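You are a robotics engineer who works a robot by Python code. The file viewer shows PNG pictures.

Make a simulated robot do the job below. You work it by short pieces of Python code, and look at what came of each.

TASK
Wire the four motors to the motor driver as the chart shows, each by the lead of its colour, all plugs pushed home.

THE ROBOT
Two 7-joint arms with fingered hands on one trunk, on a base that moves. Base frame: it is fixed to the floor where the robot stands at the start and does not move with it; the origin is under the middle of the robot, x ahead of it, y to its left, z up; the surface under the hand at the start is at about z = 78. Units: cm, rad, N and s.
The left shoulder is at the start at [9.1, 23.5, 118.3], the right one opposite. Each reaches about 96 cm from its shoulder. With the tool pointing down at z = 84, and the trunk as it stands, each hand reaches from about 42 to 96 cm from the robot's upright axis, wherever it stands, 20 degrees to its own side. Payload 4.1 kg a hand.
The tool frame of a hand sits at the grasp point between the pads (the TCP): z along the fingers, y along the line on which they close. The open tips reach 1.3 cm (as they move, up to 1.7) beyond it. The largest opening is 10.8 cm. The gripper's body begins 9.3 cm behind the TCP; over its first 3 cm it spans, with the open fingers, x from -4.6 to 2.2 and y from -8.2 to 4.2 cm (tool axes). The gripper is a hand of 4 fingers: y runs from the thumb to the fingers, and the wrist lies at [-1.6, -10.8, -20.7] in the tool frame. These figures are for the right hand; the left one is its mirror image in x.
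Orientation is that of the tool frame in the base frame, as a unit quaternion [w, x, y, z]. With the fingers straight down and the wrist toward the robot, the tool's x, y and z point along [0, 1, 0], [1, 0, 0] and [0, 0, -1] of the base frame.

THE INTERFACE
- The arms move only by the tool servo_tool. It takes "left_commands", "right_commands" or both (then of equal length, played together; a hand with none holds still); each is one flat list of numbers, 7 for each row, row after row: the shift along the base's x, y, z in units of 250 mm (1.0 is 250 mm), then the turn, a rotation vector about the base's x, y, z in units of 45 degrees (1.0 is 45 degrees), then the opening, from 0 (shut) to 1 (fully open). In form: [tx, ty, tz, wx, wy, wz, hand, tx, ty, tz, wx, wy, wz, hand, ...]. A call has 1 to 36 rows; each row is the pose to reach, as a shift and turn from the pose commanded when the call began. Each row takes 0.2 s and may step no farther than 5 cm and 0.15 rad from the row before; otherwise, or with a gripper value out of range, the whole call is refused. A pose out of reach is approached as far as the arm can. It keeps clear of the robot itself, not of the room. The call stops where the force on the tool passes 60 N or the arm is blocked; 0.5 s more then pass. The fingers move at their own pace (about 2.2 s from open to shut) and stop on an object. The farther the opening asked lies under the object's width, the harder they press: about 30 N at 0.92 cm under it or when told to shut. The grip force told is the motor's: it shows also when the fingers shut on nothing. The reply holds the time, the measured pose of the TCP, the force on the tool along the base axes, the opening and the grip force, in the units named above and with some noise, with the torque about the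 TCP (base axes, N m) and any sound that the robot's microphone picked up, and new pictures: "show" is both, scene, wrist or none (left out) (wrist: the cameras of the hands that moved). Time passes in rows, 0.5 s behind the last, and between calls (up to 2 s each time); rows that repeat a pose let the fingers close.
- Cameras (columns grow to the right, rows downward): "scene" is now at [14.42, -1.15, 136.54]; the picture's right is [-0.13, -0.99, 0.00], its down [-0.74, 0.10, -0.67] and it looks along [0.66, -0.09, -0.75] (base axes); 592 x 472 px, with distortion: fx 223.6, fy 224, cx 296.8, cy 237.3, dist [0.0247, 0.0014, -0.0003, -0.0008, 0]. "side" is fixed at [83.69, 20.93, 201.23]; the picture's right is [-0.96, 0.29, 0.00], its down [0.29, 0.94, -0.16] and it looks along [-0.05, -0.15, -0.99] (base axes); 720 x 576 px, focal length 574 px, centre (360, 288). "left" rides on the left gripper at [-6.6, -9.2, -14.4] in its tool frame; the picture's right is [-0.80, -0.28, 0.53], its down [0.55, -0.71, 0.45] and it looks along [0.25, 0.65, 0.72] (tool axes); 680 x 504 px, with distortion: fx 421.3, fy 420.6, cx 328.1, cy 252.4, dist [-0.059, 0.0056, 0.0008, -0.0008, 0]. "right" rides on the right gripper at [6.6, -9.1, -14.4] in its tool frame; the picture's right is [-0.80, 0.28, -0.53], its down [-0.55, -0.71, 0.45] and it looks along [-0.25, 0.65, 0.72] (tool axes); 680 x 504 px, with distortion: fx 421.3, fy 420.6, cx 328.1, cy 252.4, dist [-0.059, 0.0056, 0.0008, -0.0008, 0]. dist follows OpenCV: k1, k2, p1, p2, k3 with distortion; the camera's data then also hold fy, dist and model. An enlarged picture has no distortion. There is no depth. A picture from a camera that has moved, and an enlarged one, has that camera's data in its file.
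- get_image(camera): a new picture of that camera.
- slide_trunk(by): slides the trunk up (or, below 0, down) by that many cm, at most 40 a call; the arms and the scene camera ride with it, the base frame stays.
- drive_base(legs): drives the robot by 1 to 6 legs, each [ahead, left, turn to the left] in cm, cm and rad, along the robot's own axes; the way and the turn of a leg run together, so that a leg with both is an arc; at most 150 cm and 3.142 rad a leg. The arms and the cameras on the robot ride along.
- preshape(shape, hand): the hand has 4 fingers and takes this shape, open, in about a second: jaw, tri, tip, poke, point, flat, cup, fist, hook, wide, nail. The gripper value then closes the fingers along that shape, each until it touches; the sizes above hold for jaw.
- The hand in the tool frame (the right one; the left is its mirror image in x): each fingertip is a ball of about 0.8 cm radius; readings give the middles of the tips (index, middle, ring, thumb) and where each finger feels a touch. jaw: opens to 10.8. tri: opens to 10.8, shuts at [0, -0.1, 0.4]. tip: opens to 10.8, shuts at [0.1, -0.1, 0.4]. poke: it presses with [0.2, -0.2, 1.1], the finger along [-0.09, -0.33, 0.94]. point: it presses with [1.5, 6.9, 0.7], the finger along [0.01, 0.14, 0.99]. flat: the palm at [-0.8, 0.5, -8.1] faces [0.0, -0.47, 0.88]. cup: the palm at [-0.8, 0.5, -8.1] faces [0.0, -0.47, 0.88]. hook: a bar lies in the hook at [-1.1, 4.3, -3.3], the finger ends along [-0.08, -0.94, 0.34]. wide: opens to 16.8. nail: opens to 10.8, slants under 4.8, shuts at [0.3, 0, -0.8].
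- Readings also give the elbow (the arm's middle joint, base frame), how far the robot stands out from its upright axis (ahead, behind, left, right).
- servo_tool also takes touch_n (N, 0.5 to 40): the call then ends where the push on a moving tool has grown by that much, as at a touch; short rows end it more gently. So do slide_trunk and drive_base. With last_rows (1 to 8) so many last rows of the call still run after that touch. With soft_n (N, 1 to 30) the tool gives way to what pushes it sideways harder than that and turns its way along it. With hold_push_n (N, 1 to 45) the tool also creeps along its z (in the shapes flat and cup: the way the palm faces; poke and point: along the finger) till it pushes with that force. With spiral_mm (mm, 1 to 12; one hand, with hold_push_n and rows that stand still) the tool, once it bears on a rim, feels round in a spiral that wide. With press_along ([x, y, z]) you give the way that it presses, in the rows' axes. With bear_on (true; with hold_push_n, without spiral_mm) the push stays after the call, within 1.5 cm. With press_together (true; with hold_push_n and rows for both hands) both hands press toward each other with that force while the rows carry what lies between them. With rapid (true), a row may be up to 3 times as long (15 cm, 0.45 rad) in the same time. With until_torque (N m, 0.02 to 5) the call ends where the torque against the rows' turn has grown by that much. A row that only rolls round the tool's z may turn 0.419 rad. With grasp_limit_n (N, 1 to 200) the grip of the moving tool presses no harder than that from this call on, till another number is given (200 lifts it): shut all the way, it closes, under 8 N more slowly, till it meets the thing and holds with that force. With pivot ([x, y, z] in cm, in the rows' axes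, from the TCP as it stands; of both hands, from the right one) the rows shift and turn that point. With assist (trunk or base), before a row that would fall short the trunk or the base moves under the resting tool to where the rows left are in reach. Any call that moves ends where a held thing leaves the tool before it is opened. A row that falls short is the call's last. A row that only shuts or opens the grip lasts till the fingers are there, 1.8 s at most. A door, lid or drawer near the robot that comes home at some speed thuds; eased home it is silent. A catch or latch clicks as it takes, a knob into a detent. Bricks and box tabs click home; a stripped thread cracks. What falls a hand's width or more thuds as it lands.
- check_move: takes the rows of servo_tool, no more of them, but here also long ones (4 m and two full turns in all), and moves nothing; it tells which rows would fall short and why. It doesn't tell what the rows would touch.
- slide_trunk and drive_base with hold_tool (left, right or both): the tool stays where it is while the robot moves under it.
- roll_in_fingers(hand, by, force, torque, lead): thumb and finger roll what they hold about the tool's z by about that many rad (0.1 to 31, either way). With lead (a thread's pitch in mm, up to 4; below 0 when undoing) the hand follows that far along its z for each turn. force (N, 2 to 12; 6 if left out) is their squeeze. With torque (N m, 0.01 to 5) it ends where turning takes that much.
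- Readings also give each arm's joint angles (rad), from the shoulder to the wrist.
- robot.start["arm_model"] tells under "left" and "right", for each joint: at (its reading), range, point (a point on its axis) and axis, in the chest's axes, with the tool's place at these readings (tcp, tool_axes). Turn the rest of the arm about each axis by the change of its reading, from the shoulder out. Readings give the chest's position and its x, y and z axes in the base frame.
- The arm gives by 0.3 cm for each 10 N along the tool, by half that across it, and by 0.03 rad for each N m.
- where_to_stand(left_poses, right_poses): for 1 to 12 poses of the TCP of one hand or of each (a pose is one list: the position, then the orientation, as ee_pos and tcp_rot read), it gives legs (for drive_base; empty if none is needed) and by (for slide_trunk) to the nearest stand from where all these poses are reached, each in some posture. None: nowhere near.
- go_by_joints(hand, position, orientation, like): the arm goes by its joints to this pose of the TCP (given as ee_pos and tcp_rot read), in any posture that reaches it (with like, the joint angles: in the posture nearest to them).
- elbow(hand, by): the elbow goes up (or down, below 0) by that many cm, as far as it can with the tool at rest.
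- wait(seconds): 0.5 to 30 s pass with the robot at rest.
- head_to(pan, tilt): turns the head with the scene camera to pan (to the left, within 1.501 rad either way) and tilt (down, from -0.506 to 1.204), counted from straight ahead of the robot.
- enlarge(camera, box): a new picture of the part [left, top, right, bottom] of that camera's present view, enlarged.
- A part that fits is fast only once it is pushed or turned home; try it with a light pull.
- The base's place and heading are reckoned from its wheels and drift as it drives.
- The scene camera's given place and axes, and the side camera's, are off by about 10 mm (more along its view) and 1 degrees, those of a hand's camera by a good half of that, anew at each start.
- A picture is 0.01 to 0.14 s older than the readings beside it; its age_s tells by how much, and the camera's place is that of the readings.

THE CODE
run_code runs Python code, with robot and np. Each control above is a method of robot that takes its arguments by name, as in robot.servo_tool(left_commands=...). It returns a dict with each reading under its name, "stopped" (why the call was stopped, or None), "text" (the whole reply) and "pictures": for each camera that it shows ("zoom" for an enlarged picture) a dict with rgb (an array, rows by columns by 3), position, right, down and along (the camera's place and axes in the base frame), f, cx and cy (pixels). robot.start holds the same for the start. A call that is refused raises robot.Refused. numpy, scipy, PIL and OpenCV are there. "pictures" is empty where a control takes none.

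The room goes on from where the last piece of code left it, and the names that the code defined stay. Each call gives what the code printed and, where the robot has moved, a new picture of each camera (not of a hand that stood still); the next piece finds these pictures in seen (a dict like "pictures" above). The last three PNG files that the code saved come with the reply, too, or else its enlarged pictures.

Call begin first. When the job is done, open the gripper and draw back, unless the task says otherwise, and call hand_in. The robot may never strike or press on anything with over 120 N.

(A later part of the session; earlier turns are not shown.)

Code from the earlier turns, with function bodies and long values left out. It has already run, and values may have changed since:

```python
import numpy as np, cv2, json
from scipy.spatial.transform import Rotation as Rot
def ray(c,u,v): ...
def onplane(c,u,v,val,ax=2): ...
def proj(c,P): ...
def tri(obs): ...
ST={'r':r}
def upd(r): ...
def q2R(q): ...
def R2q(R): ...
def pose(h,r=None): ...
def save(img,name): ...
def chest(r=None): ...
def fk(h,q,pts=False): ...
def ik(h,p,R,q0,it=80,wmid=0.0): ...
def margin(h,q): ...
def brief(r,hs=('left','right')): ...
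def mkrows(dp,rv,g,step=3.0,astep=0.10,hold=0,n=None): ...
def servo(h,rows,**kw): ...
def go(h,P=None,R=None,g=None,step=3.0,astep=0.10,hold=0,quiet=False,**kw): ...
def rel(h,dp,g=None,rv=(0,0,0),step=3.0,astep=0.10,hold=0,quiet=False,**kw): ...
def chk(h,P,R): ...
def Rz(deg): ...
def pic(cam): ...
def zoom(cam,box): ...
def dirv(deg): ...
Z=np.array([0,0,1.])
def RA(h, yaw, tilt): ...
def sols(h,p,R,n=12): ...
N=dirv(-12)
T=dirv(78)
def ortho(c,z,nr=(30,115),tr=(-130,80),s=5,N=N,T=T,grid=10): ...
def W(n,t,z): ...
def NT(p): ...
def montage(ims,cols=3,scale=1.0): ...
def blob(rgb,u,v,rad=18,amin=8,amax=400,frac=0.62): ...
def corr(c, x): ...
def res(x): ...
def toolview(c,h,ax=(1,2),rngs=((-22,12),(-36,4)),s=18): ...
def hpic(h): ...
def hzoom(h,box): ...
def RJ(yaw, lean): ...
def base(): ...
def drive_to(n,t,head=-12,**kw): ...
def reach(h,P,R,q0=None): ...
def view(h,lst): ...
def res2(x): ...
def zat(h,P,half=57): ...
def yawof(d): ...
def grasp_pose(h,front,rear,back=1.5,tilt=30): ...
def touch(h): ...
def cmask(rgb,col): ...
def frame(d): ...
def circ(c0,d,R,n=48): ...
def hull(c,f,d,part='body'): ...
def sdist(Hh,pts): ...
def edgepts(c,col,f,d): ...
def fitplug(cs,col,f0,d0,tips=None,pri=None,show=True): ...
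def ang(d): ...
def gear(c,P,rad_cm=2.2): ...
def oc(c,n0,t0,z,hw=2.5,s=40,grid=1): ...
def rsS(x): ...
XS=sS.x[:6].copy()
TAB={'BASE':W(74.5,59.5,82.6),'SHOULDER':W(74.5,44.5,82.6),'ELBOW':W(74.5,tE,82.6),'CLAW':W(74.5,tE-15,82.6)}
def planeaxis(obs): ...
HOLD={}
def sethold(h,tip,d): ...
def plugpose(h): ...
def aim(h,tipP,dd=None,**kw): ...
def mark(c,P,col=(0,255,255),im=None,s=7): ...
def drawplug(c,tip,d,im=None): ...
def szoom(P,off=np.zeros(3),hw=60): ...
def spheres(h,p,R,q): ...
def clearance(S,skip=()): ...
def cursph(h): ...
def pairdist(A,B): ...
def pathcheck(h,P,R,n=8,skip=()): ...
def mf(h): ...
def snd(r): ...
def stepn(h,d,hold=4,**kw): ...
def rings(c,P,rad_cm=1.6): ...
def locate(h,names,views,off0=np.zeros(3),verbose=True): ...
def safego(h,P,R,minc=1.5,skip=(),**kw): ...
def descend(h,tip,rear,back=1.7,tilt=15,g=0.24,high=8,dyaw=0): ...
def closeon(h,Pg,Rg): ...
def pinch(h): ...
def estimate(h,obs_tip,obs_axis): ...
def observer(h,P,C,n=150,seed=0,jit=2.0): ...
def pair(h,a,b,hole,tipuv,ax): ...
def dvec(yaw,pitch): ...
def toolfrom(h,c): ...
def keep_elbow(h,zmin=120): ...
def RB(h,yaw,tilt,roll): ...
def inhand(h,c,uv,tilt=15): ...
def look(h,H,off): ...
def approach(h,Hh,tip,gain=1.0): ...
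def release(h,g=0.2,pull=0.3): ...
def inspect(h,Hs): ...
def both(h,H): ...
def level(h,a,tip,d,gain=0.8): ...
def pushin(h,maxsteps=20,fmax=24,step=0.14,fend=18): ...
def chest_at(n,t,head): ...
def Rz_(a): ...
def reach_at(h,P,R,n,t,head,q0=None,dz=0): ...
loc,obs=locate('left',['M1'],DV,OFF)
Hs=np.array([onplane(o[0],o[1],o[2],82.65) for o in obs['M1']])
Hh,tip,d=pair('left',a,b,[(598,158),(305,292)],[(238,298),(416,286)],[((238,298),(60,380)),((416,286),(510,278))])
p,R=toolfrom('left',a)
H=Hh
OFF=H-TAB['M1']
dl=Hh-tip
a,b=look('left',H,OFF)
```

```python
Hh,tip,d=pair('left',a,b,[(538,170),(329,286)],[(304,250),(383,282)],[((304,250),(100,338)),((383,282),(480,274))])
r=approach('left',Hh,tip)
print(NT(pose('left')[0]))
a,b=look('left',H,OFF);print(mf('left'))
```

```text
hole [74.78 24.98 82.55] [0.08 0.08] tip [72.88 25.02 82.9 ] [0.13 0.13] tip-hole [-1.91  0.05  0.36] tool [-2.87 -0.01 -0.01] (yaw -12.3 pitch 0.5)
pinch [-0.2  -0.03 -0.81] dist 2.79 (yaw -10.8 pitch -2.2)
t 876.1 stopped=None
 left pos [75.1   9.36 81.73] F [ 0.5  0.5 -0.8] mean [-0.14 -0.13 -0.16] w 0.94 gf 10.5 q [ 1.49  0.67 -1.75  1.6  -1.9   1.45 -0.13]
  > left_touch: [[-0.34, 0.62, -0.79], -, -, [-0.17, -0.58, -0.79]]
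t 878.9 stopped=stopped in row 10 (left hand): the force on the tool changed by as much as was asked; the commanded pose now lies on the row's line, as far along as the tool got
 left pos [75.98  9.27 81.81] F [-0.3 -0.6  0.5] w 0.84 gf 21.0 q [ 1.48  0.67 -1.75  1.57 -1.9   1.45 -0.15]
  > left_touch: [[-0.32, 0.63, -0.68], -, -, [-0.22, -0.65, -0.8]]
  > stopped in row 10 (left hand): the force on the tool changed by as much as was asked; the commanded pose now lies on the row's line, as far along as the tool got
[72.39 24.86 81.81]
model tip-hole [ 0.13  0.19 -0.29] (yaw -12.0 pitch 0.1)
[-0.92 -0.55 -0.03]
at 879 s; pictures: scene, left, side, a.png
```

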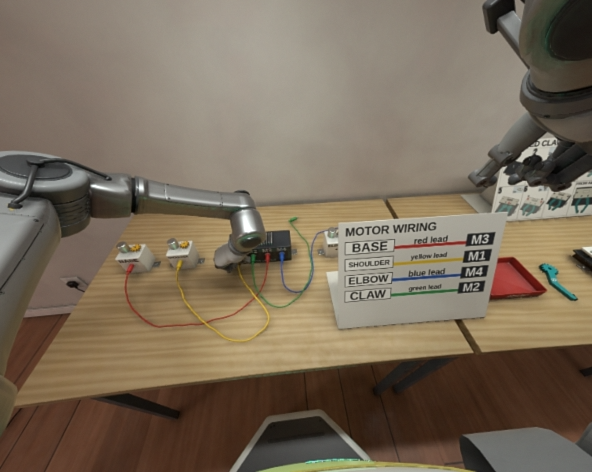

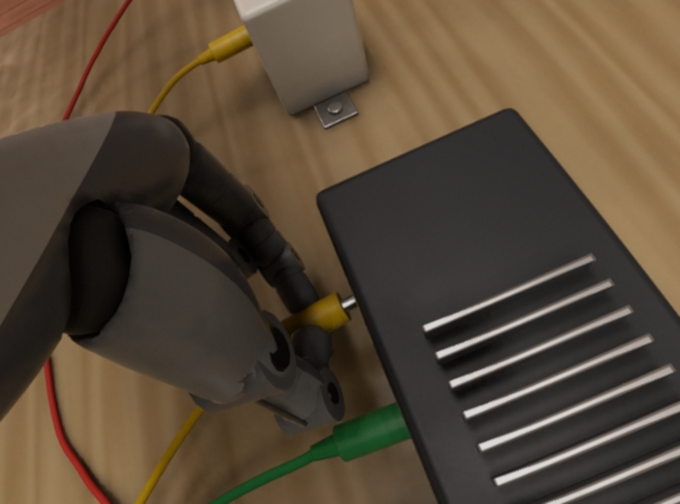

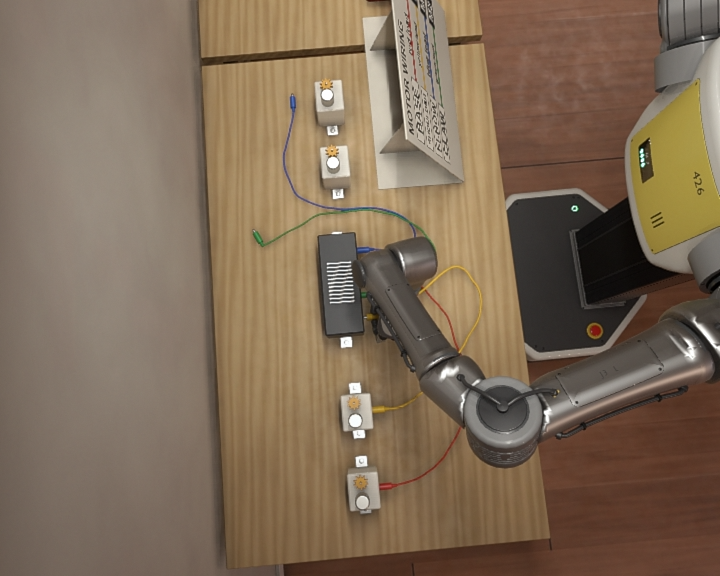

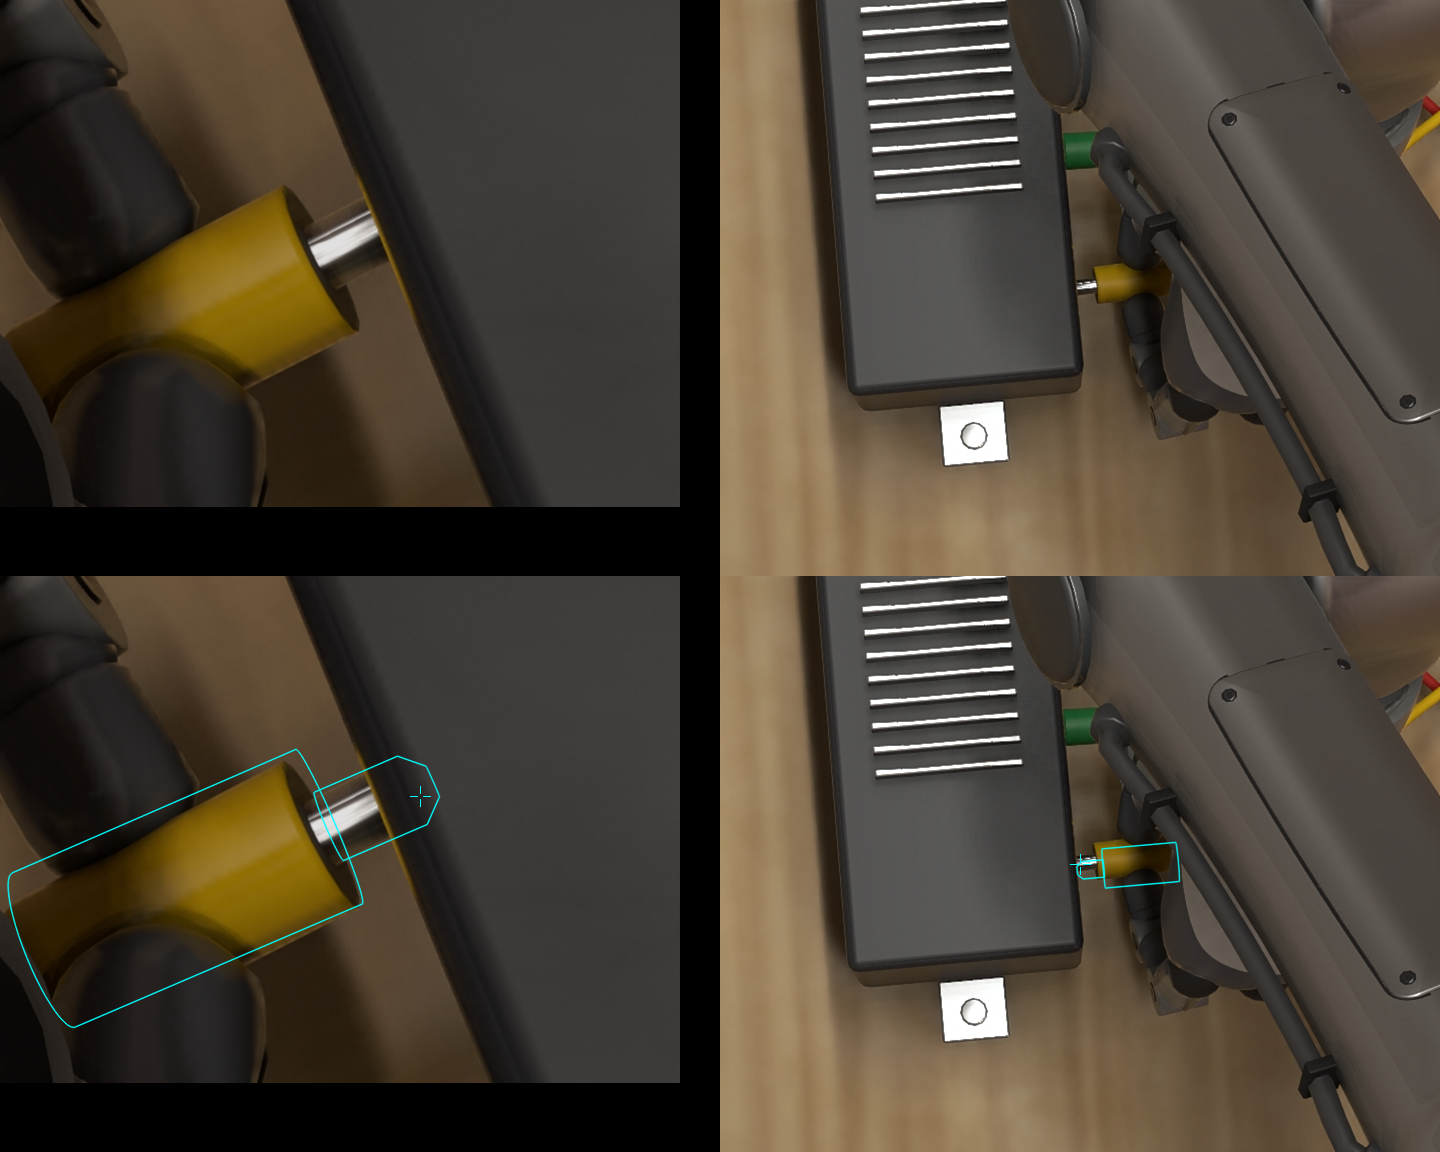

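```python
ok=pushin('left')
a,b=look('left',H,OFF)
```

```text
[72.43 24.81 81.64] F [-3.62  0.36  0.04] w 0.82 gf 25.1 left_touch: [[-0.44, 0.74, -0.68], -, -, [-0.22, -0.57, -0.83]] []
[72.52 24.82 81.58] F [-6.37  1.45 -0.01] w 0.81 gf 24.8 left_touch: [[-0.35, 0.72, -0.69], -, -, [-0.15, -0.56, -0.82]] []
[72.55 24.85 81.6 ] F [-7.98  0.72  0.01] w 0.78 gf 25.2 left_touch: [[-0.38, 0.77, -0.69], -, -, [-0.18, -0.47, -0.78]] []
[72.69 24.77 81.74] F [-10.56   1.21   0.76] w 0.78 gf 25.3 left_touch: [[-0.33, 0.73, -0.66], -, -, [-0.08, -0.53, -0.72]] []
[72.68 24.8  81.71] F [-12.     0.73   1.2 ] w 0.79 gf 25.4 left_touch: [[-0.33, 0.76, -0.71], -, -, [-0.11, -0.53, -0.79]] []
[72.73 24.81 81.75] F [-13.97   0.31   1.21] w 0.79 gf 25.2 left_touch: [[-0.26, 0.71, -0.69], -, -, [-0.09, -0.53, -0.79]] []
[72.96 24.83 81.78] F [-9.01 -0.25  1.13] w 0.74 gf 24.6 left_touch: [[-0.19, 0.63, -0.71], -, -, [-0.08, -0.6, -0.8]] ['heard: snap']
[73.01 24.82 81.77] F [-11.09  -0.32   2.05] w 0.78 gf 24.2 left_touch: [[-0.21, 0.6, -0.75], -, -, [-0.09, -0.58, -0.74]] []
[73.21 24.79 81.88] F [-13.25  -0.84   1.8 ] w 0.77 gf 25.2 left_touch: [[-0.27, 0.6, -0.79], -, -, [-0.18, -0.63, -0.73]] []
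[73.25 24.77 81.89] F [-15.88   0.73   2.06] w 0.83 gf 25.2 left_touch: [[-0.18, 0.57, -0.67], -, -, [-0.15, -0.64, -0.78]] []
[73.25 25.05 81.91] F [-17.05   0.95   0.83] w 0.8 gf 24.9 left_touch: [[-0.25, 0.59, -0.7], -, -, [-0.13, -0.45, -0.7]] []
[73.26 24.87 82.05] F [-18.57   1.04   1.18] w 0.75 gf 24.5 left_touch: [[-0.32, 0.64, -0.79], -, -, [-0.09, -0.5, -0.62]] []
snapped True travel 0.87
model tip-hole [1.14 0.17 0.  ] (yaw -12.1 pitch -0.1)
at 895 s; pictures: scene, left, side, a.png
```

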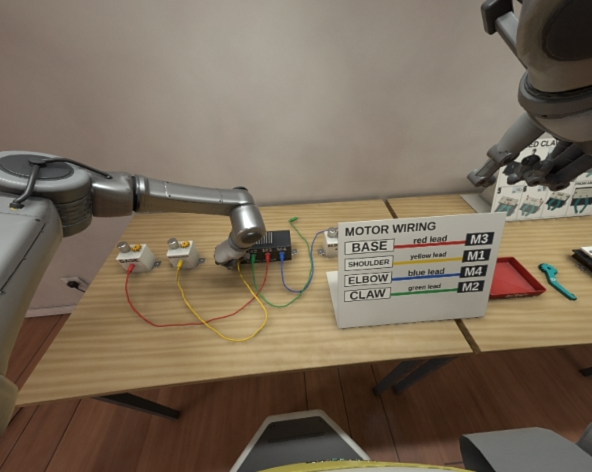

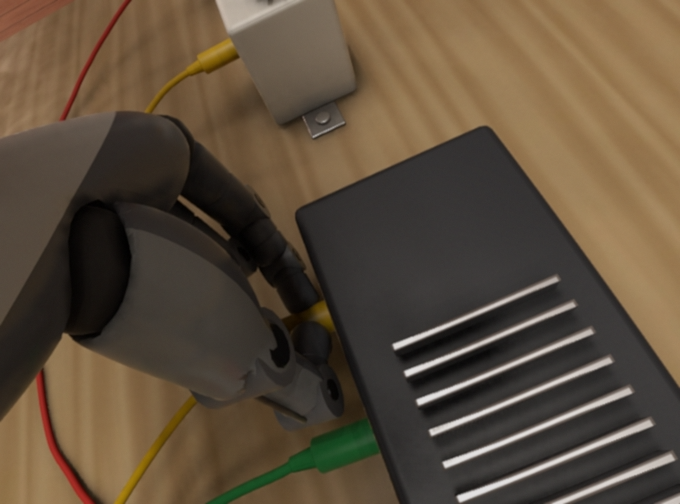

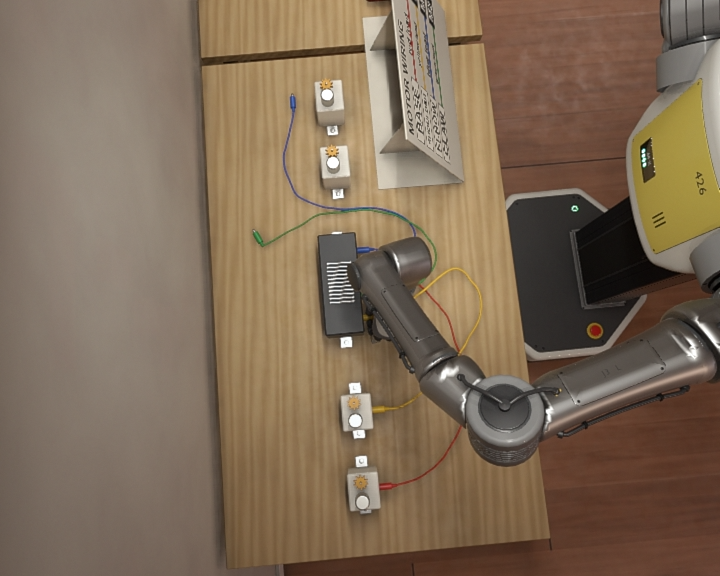

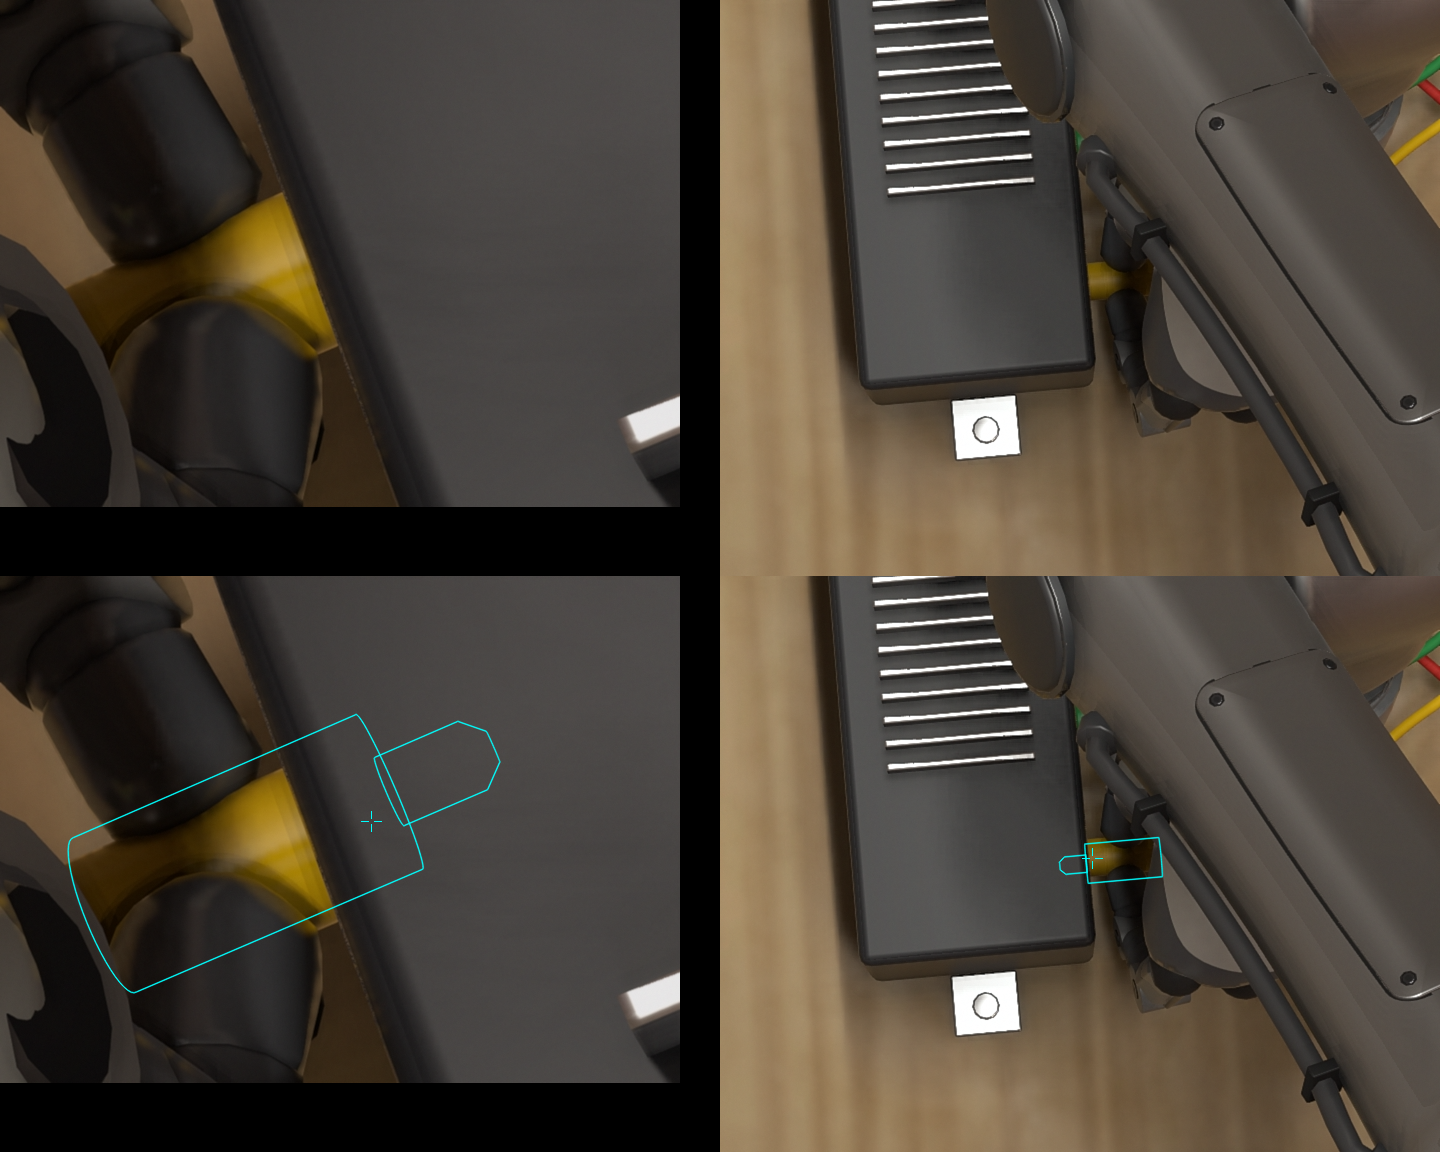

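```python
release('left',g=0.19)
inspect('left',[H,H-4.8*T])
```

```text
[73.25 24.88 82.06] F [-15.74   0.5    0.38] w 0.75 gf 25.5 left_touch: [[-0.26, 0.66, -0.68], -, -, [-0.12, -0.55, -0.6]] []
[73.23 24.89 82.06] F [-10.38   0.13   2.11] w 0.74 gf 25.4 left_touch: [[-0.31, 0.7, -0.74], -, -, [-0.04, -0.51, -0.62]] []
[73.31 24.93 82.05] F [-5.29 -0.5   0.16] w 0.66 gf 25.0 left_touch: [[-0.27, 0.69, -0.76], -, -, [-0.09, -0.48, -0.62]] []
[73.3  24.93 82.05] F [-4.36 -0.73 -0.54] w 0.66 gf 25.7 left_touch: [[-0.31, 0.7, -0.74], -, -, [-0.03, -0.55, -0.62]] []
[73.3  25.05 82.04] F [-2.   -0.7  -0.44] w 0.67 gf 13.0 left_touch: [[-0.33, 0.56, -0.61], -, -, [-0.1, -0.52, -0.62]] []
[73.29 25.   82.06] F [ 0.28 -0.12  0.56] w 0.67 gf 10.8 left_touch: [[-0.14, 0.55, -0.71], -, -, [-0.05, -0.44, -0.5]] []
[]
at 909 s; pictures: scene, left, side, a.png
```

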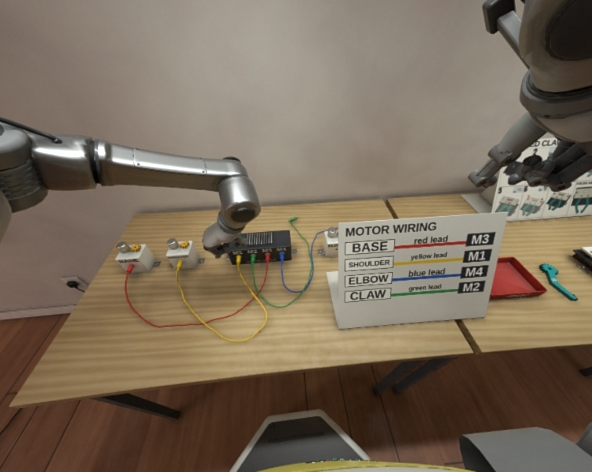

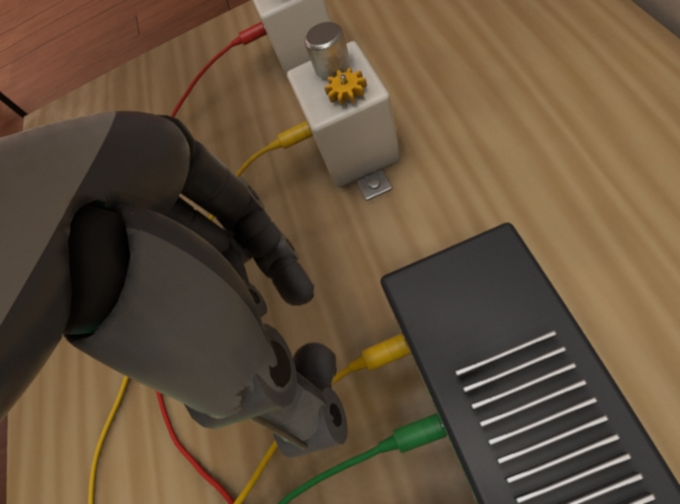

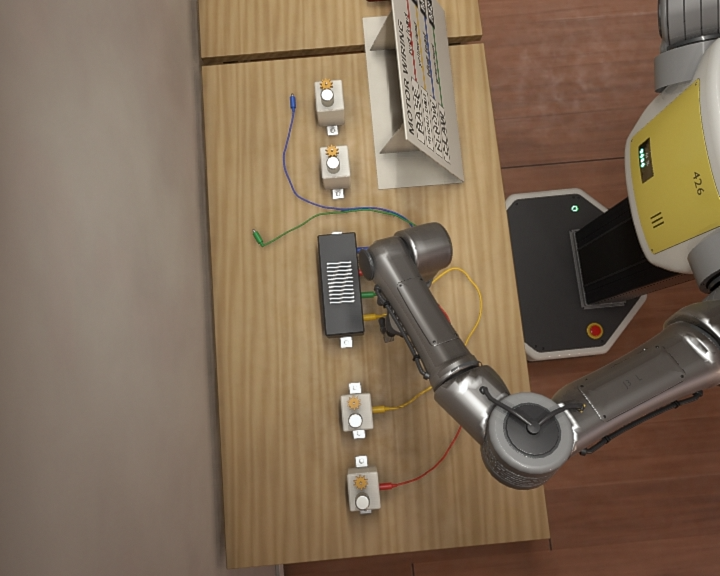

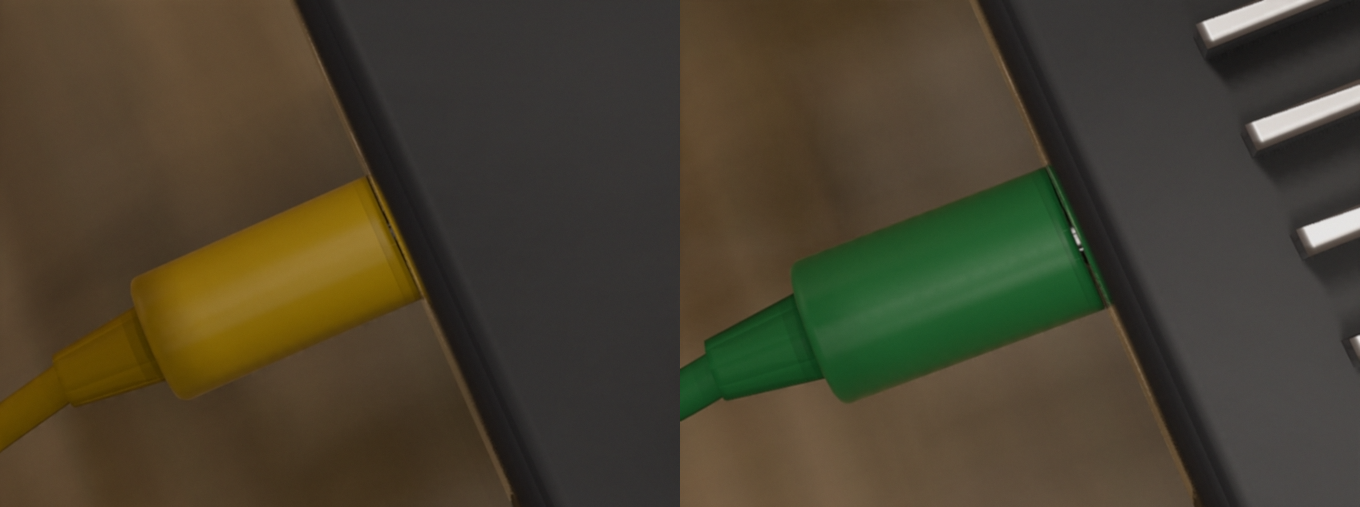

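```python
r=safego('left',W(62,32,104),None,step=2,quiet=True)
Rk=RJ(-12,-12)
print(pathcheck('left',W(55,52,108),Rk))
r=safego('left',W(55,52,108),Rk,step=2.5)
r=upd(robot.preshape(shape='poke',hand='left'));print(touch('left'),r['left_gripper_width'])
SD=pic('side');save(ortho(corr(SD,XS),78.3,nr=(38,100),tr=(-20,72),s=12),'a.png')
```

```text
{'table': 25.4, 'row': 18.95, 'wall': 41.85, 'chart': 31.65, 'arm': 29.98, 'margin': 0.07, '-err': -0.0}
t 916.1 stopped=None
 left pos [ 64.56  39.48 107.82] F [ 0.5 -0.4  0.5] w 2.08 gf 0.2 q [ 1.79  2.2  -1.76  2.33 -1.81  0.77 -2.49]
  err 0.19 cm 0.009 rad
['left_fingertips: [[-0.21, 0.46, 0.45], [1.02, -0.43, -4.85], [2.69, -0.64, -5.77], [-0.56, -0.13, -4.1]]'] 0.04
at 918 s; pictures: scene, left, side, a.png
```

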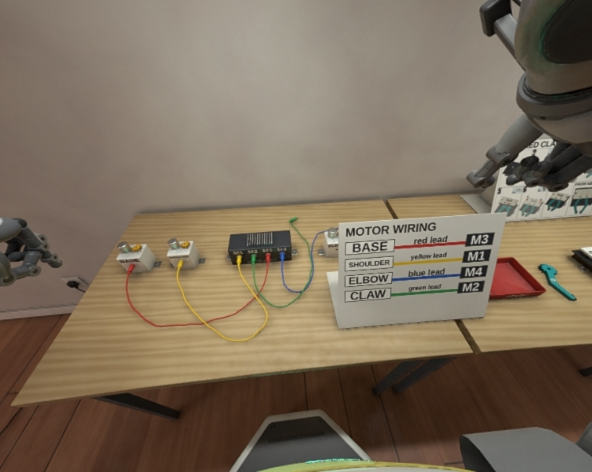

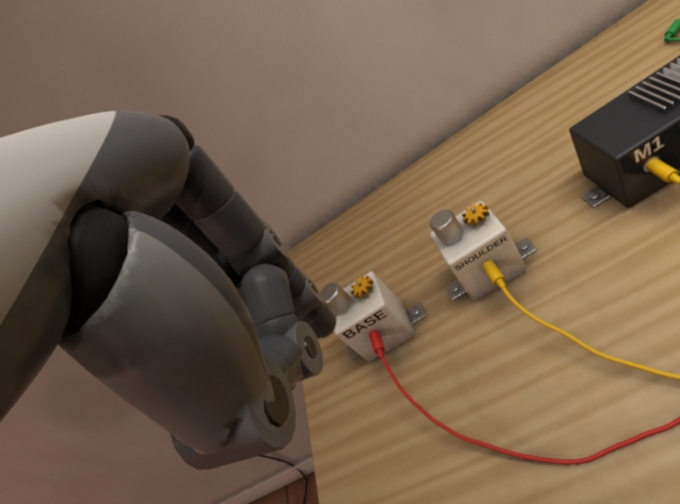

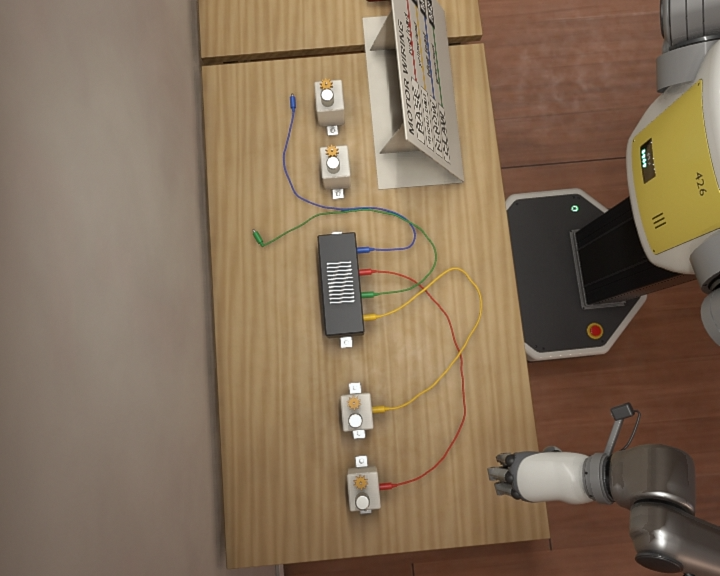

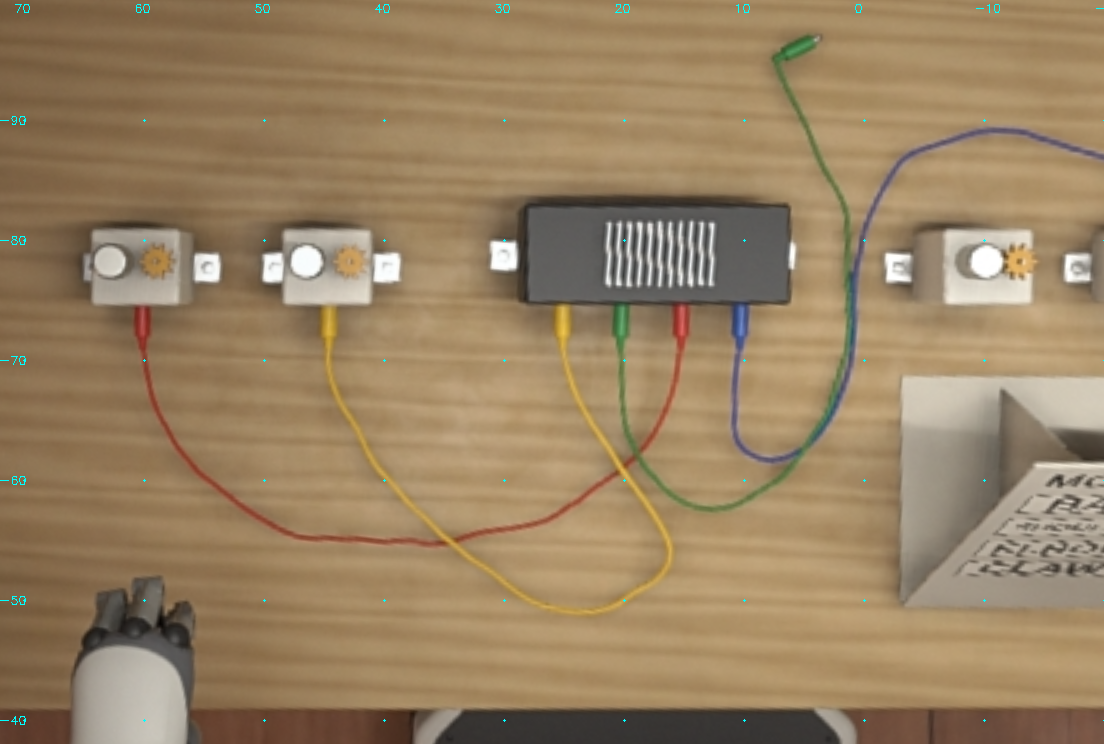

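```python
r=drive_to(1,10,-12)
TIPB=np.array([-0.21,0.46,0.45])
def fpose(n,t,z,R=None):
    R=Rk if R is None else R
    return W(n,t,z)+OFF*np.array([1,1,0])-R@TIPB
print(pathcheck('left',fpose(45,21,88),Rk))
r=safego('left',fpose(45,21,88),Rk,step=2.5,quiet=True)
print(pathcheck('left',fpose(45,21,79),Rk))
r=go('left',fpose(45,21,80.2),Rk,step=1.5,touch_n=4,quiet=True,hold=1)
r=go('left',fpose(45,21,78.3),Rk,step=0.2,touch_n=2)
print(NT(pose('left')[0]+pose('left')[1]@TIPB))
```

```text
base [0.64 9.9  0.  ] -11.631043241155712 None
{'table': 8.97, 'row': 25.14, 'wall': 55.05, 'chart': 23.23, 'arm': 30.45, 'margin': 0.0, '-err': -0.23}
Traceback (most recent call last):
  File "code128", line 7, in <module>
    r=safego('left',fpose(45,21,88),Rk,step=2.5,quiet=True)
  File "code56", line 6, in safego
    if bad or o['-err']<-0.01: raise RuntimeError('unsafe %s'%o)
                               ^^^^^^^^^^^^^^^^^^^^^^^^^^^^^^^^^
RuntimeError: unsafe {'table': 8.97, 'row': 25.14, 'wall': 55.05, 'chart': 23.23, 'arm': 30.45, 'margin': 0.0, '-err': -0.23}
at 920 s; pictures: scene, right, left, side
```

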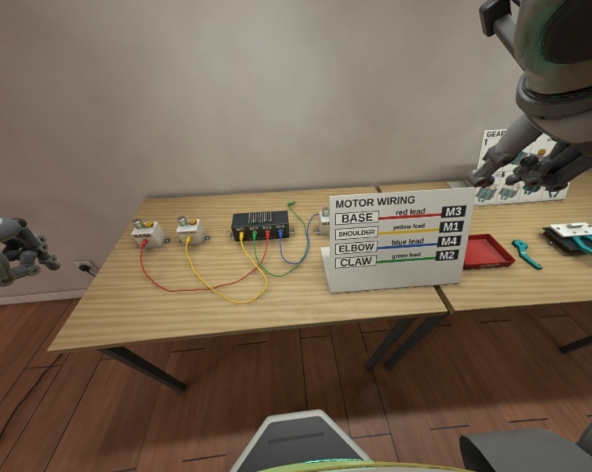

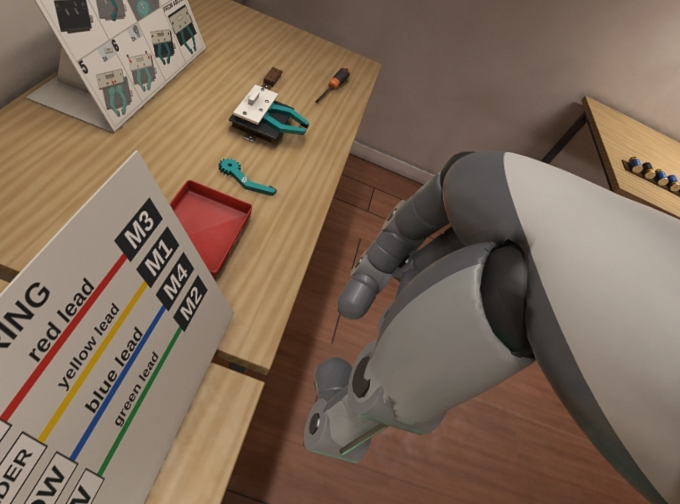

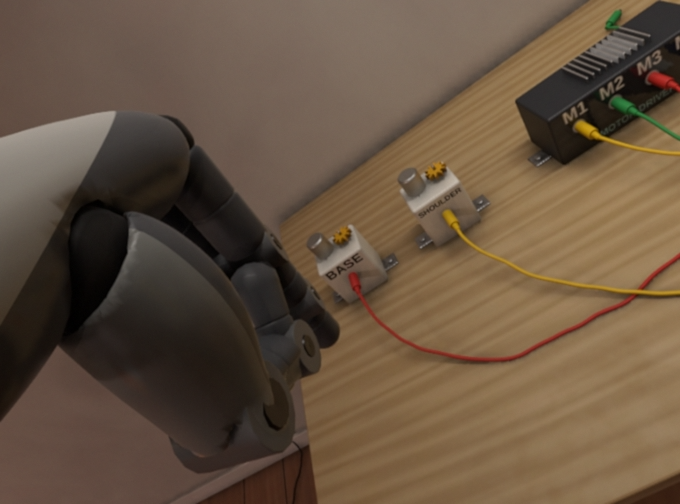

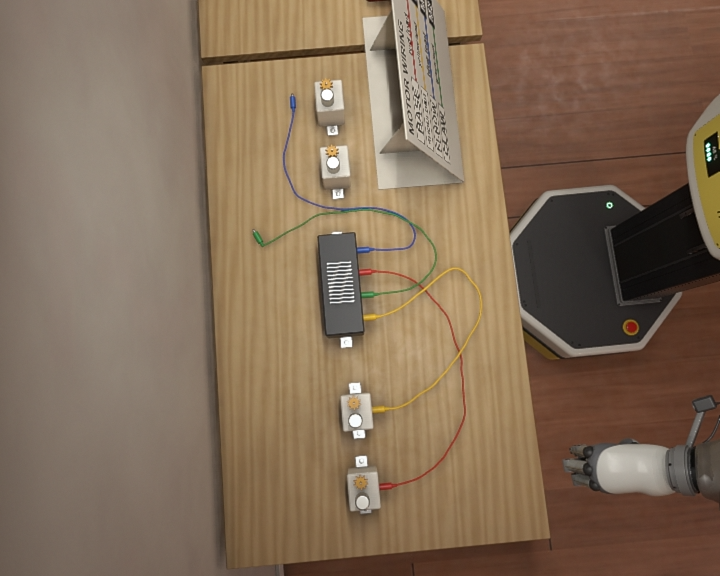

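```python
print(ST['r']['left_joint angles'])
PTS=[(45,21),(56,26),(66,33),(72,35),(79,35)]
c_,C_=chest()
for yw in (-12,10,30,50,78):
    for ln in (0,-12):
        R=Rot.from_rotvec(T*np.radians(ln)).as_matrix()@RJ(yw,0)
        q=np.array([1.6,1.2,-1.75,2.0,-1.9,1.3,-1.5]);ms=[]
        for n_,t_ in PTS:
            P=fpose(n_,t_,79,R);q,e=ik('left',C_.T@(P-c_),C_.T@R,q,wmid=0.1)
            ms.append('%.2f/%.2f'%(e,margin('left',q).min()))
            if n_==45: q45=q.copy()
        print(yw,ln,'z',NT(R[:,2]),ms,q45)
```

```text
[1.789, 2.206, -1.759, 2.332, -1.805, 0.756, -2.501]
-12 0 z [ 0.  0. -1.] ['0.00/0.26', '0.00/0.34', '0.00/0.52', '0.00/0.71', '0.00/0.65'] [ 1.37  0.73 -1.77  2.24 -2.6   1.42 -1.11]
-12 -12 z [ 0.21  0.   -0.98] ['0.00/0.08', '0.00/0.02', '0.00/0.13', '0.00/0.24', '0.00/0.41'] [ 1.51  0.53 -2.03  2.3  -2.78  1.61 -0.75]
10 0 z [ 0.  0. -1.] ['0.00/0.39', '0.00/0.48', '0.00/0.53', '0.00/0.63', '0.00/0.81'] [ 1.6   0.5  -1.99  2.13 -2.33  1.45 -0.57]
10 -12 z [ 0.21  0.   -0.98] ['0.00/0.35', '0.00/0.27', '0.00/0.21', '0.00/0.27', '0.00/0.40'] [ 1.69  0.27 -2.17  2.17 -2.42  1.58 -0.2 ]
30 0 z [ 0.  0. -1.] ['0.00/0.51', '0.00/0.63', '0.00/0.68', '0.00/0.74', '0.00/0.80'] [ 1.67  0.39 -2.04  2.   -2.07  1.44 -0.32]
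30 -12 z [ 0.21  0.   -0.98] ['0.00/0.41', '0.00/0.51', '0.00/0.44', '0.00/0.47', '0.00/0.58'] [ 1.72  0.22 -2.16  2.05 -2.15  1.52  0.01]
50 0 z [ 0.  0. -1.] ['0.00/0.53', '0.00/0.59', '0.00/0.67', '0.00/0.73', '0.00/0.68'] [ 1.66  0.36 -2.03  1.87 -1.83  1.45 -0.16]
50 -12 z [ 0.21  0.   -0.98] ['0.00/0.45', '0.00/0.51', '0.00/0.63', '0.00/0.68', '0.00/0.72'] [ 1.71  0.24 -2.11  1.93 -1.94  1.49  0.14]
78 0 z [ 0.  0. -1.] ['0.00/0.51', '0.00/0.50', '0.00/0.51', '0.00/0.52', '0.20/0.00'] [ 1.61  0.37 -1.99  1.69 -1.57  1.5   0.03]
78 -12 z [ 0.21  0.   -0.98] ['0.00/0.53', '0.00/0.54', '0.00/0.58', '0.00/0.62', '0.00/0.57'] [ 1.65  0.31 -2.04  1.79 -1.7   1.48  0.31]
at 920 s; pictures: none, as the robot has not moved
```

```python
Rk=Rot.from_rotvec(T*np.radians(-10)).as_matrix()@RJ(35,0)
r=safego('left',W(56,40,104),Rk,step=2.5)
r=safego('left',fpose(45,21,88),Rk,step=2.5)
r=go('left',fpose(45,21,80.2),Rk,step=1.5,touch_n=4,quiet=True,hold=1)
r=go('left',fpose(45,21,78.3),Rk,step=0.2,touch_n=2)
print(NT(pose('left')[0]+pose('left')[1]@TIPB))
```

```text
t 922.5 stopped=None
 left pos [ 63.19  27.56 104.09] F [ 0.2  0.3 -0.4] w 0.04 gf 0.1 q [ 1.8   1.32 -1.68  2.17 -2.05  1.53 -1.04]
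  err 0.15 cm 0.001 rad
t 925.4 stopped=None
 left pos [48.   10.32 88.42] F [-1.4  0.8  1. ] w 0.04 gf 0.1 q [ 1.7   0.47 -1.83  2.19 -2.04  1.76 -0.17]
  err 0.06 cm 0.003 rad
t 931.5 stopped=stopped in row 9 (left hand): the force on the tool changed by as much as was asked; the commanded pose now lies on the row's line, as far along as the tool got
 left pos [48.03 10.32 79.04] F [0.4 0.4 0.7] w 0.04 gf 0.1 q [ 1.54  0.38 -1.95  2.06 -2.21  1.71 -0.13]
  > stopped in row 9 (left hand): the force on the tool changed by as much as was asked; the commanded pose now lies on the row's line, as far along as the tool got
  err 0.38 cm 0.005 rad
[45.37 20.27 78.68]
at 932 s; pictures: scene, left, side
```

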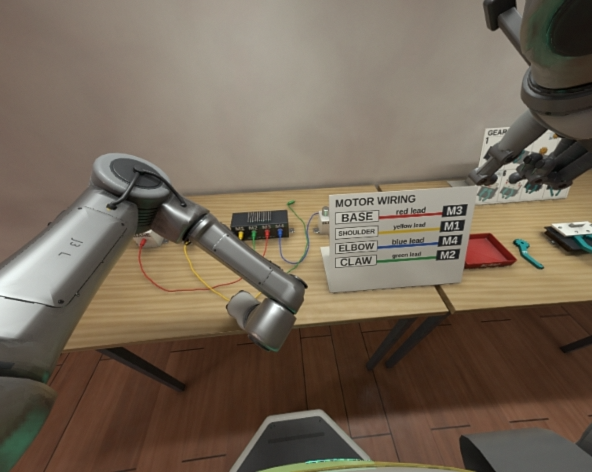

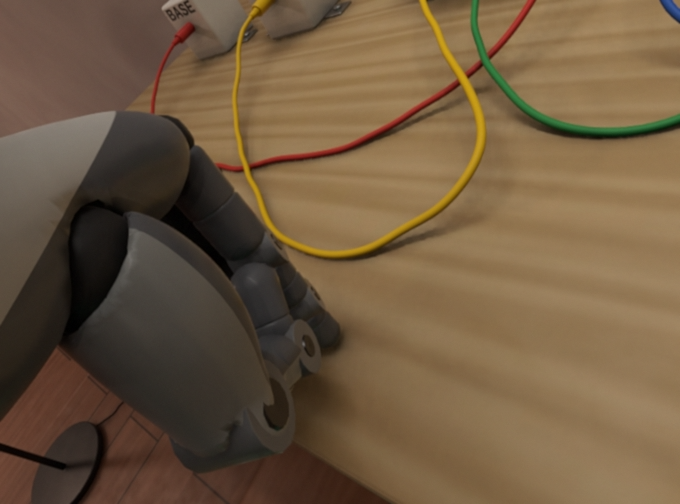

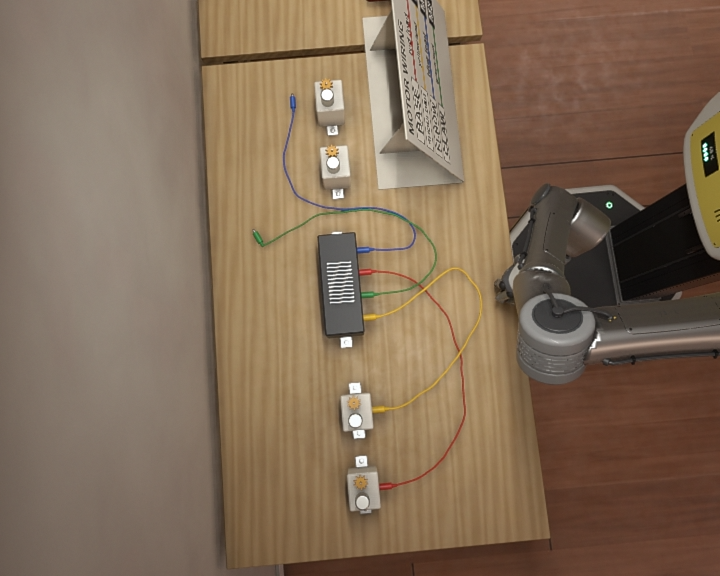

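```python
ZB=78.78
r=rel('left',0.1*Z,hold=1,quiet=True)
r=go('left',fpose(56,26,ZB),Rk,step=0.5,touch_n=3,hold=2);print(NT(pose('left')[0]+pose('left')[1]@TIPB))
i1=hpic('left')['rgb']
if not r['stopped']:
    r=go('left',fpose(64,32,ZB),Rk,step=0.5,touch_n=3,hold=2);print(NT(pose('left')[0]+pose('left')[1]@TIPB))
save(i1,'a.png')
```

```text
t 938.3 stopped=None
 left pos [59.85 12.97 79.24] F [-1.6 -0.6  2. ] mean [-0.76 -0.21  1.11] w 0.04 gf 0.0 q [ 1.59  0.56 -2.    1.87 -2.25  1.47 -0.42]
  err 0.13 cm 0.003 rad
[56.38 25.33 78.88]
t 943.0 stopped=None
 left pos [68.91 17.17 79.07] F [-1.6 -0.1  0.5] mean [-0.8   0.28  1.71] w 0.04 gf 0.0 q [ 1.58  0.69 -2.03  1.69 -2.27  1.26 -0.63]
  err 0.10 cm 0.003 rad
[64.37 31.32 78.71]
at 943 s; pictures: scene, left, side, a.png
```

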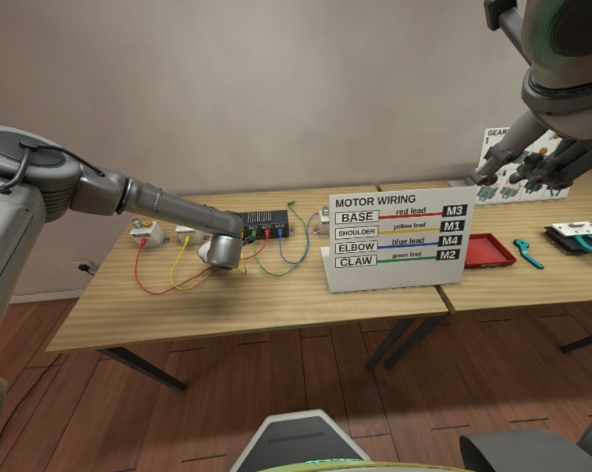

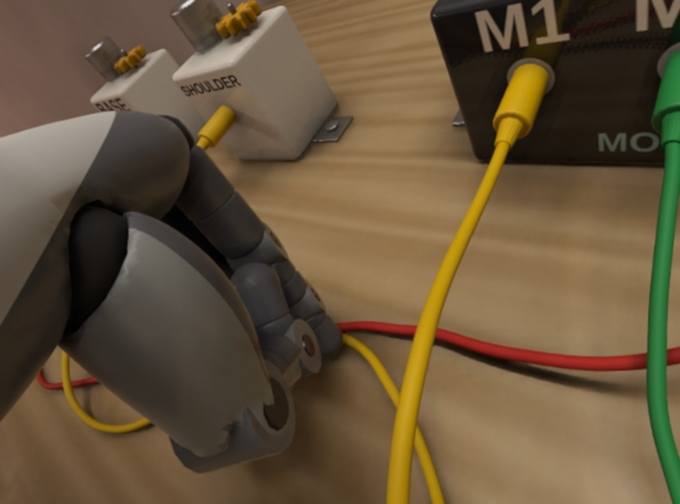

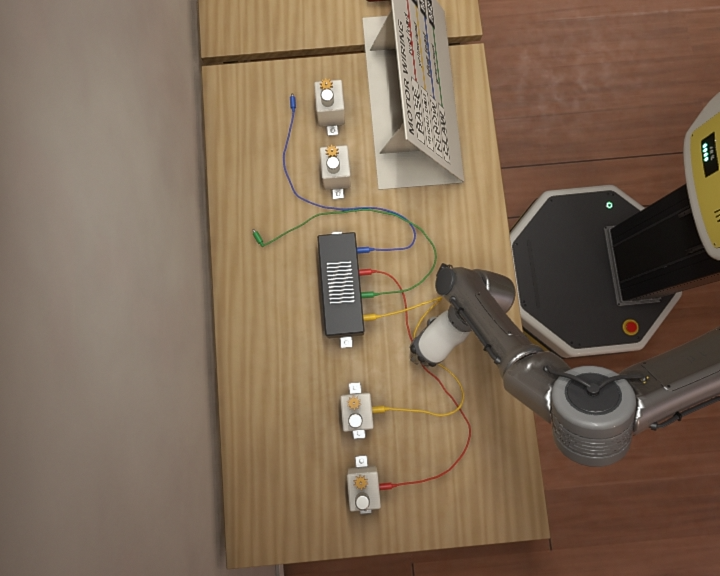

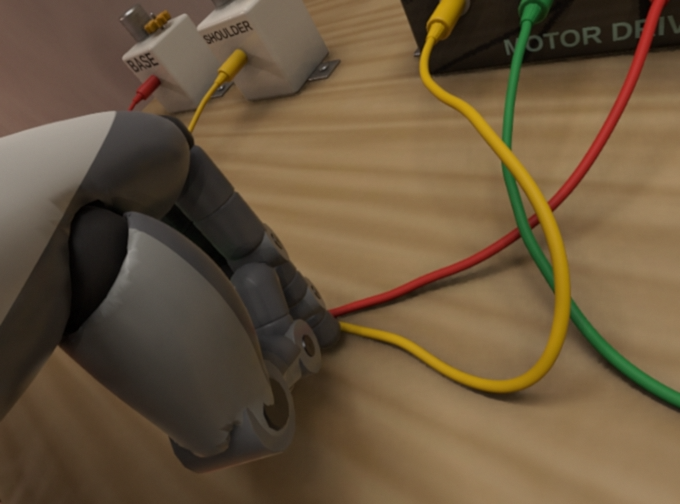

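```python
ZB=78.83
r=go('left',fpose(70,35,ZB),Rk,step=0.4,touch_n=2.5,hold=2);print(NT(pose('left')[0]+pose('left')[1]@TIPB))
q=np.array(ST['r']['left_joint angles'])
for n_ in (74,77,80): print(n_,clearance(spheres('left',fpose(n_,35,ZB),Rk,q)))
SD=pic('side');save(ortho(corr(SD,XS),78.3,nr=(38,100),tr=(-20,72),s=12),'a.png')
```

```text
t 945.0 stopped=stopped in row 7 (left hand): the force on the tool changed by as much as was asked; the commanded pose now lies on the row's line, as far along as the tool got
 left pos [70.76 17.65 79.25] F [-2.3 -0.7  3.7] w 0.04 gf 0.0 q [ 1.58  0.69 -2.03  1.63 -2.26  1.22 -0.68]
  > stopped in row 7 (left hand): the force on the tool changed by as much as was asked; the commanded pose now lies on the row's line, as far along as the tool got
  err 4.73 cm 0.001 rad
[66.08 32.17 78.89]
74 {'table': np.float64(-0.0024345846126379023), 'row': np.float64(-1.637619845707583), 'wall': np.float64(29.544525416948815), 'chart': np.float64(23.216729917972128)}
77 {'table': np.float64(-0.0024345846126379023), 'row': np.float64(-3.2551973139780825), 'wall': np.float64(26.544525416948815), 'chart': np.float64(23.33195406425891)}
80 {'table': np.float64(-0.0024345846126379023), 'row': np.float64(-3.2551973139780825), 'wall': np.float64(23.544525416948815), 'chart': np.float64(23.33195406425891)}
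at 945 s; pictures: scene, left, side, a.png
```

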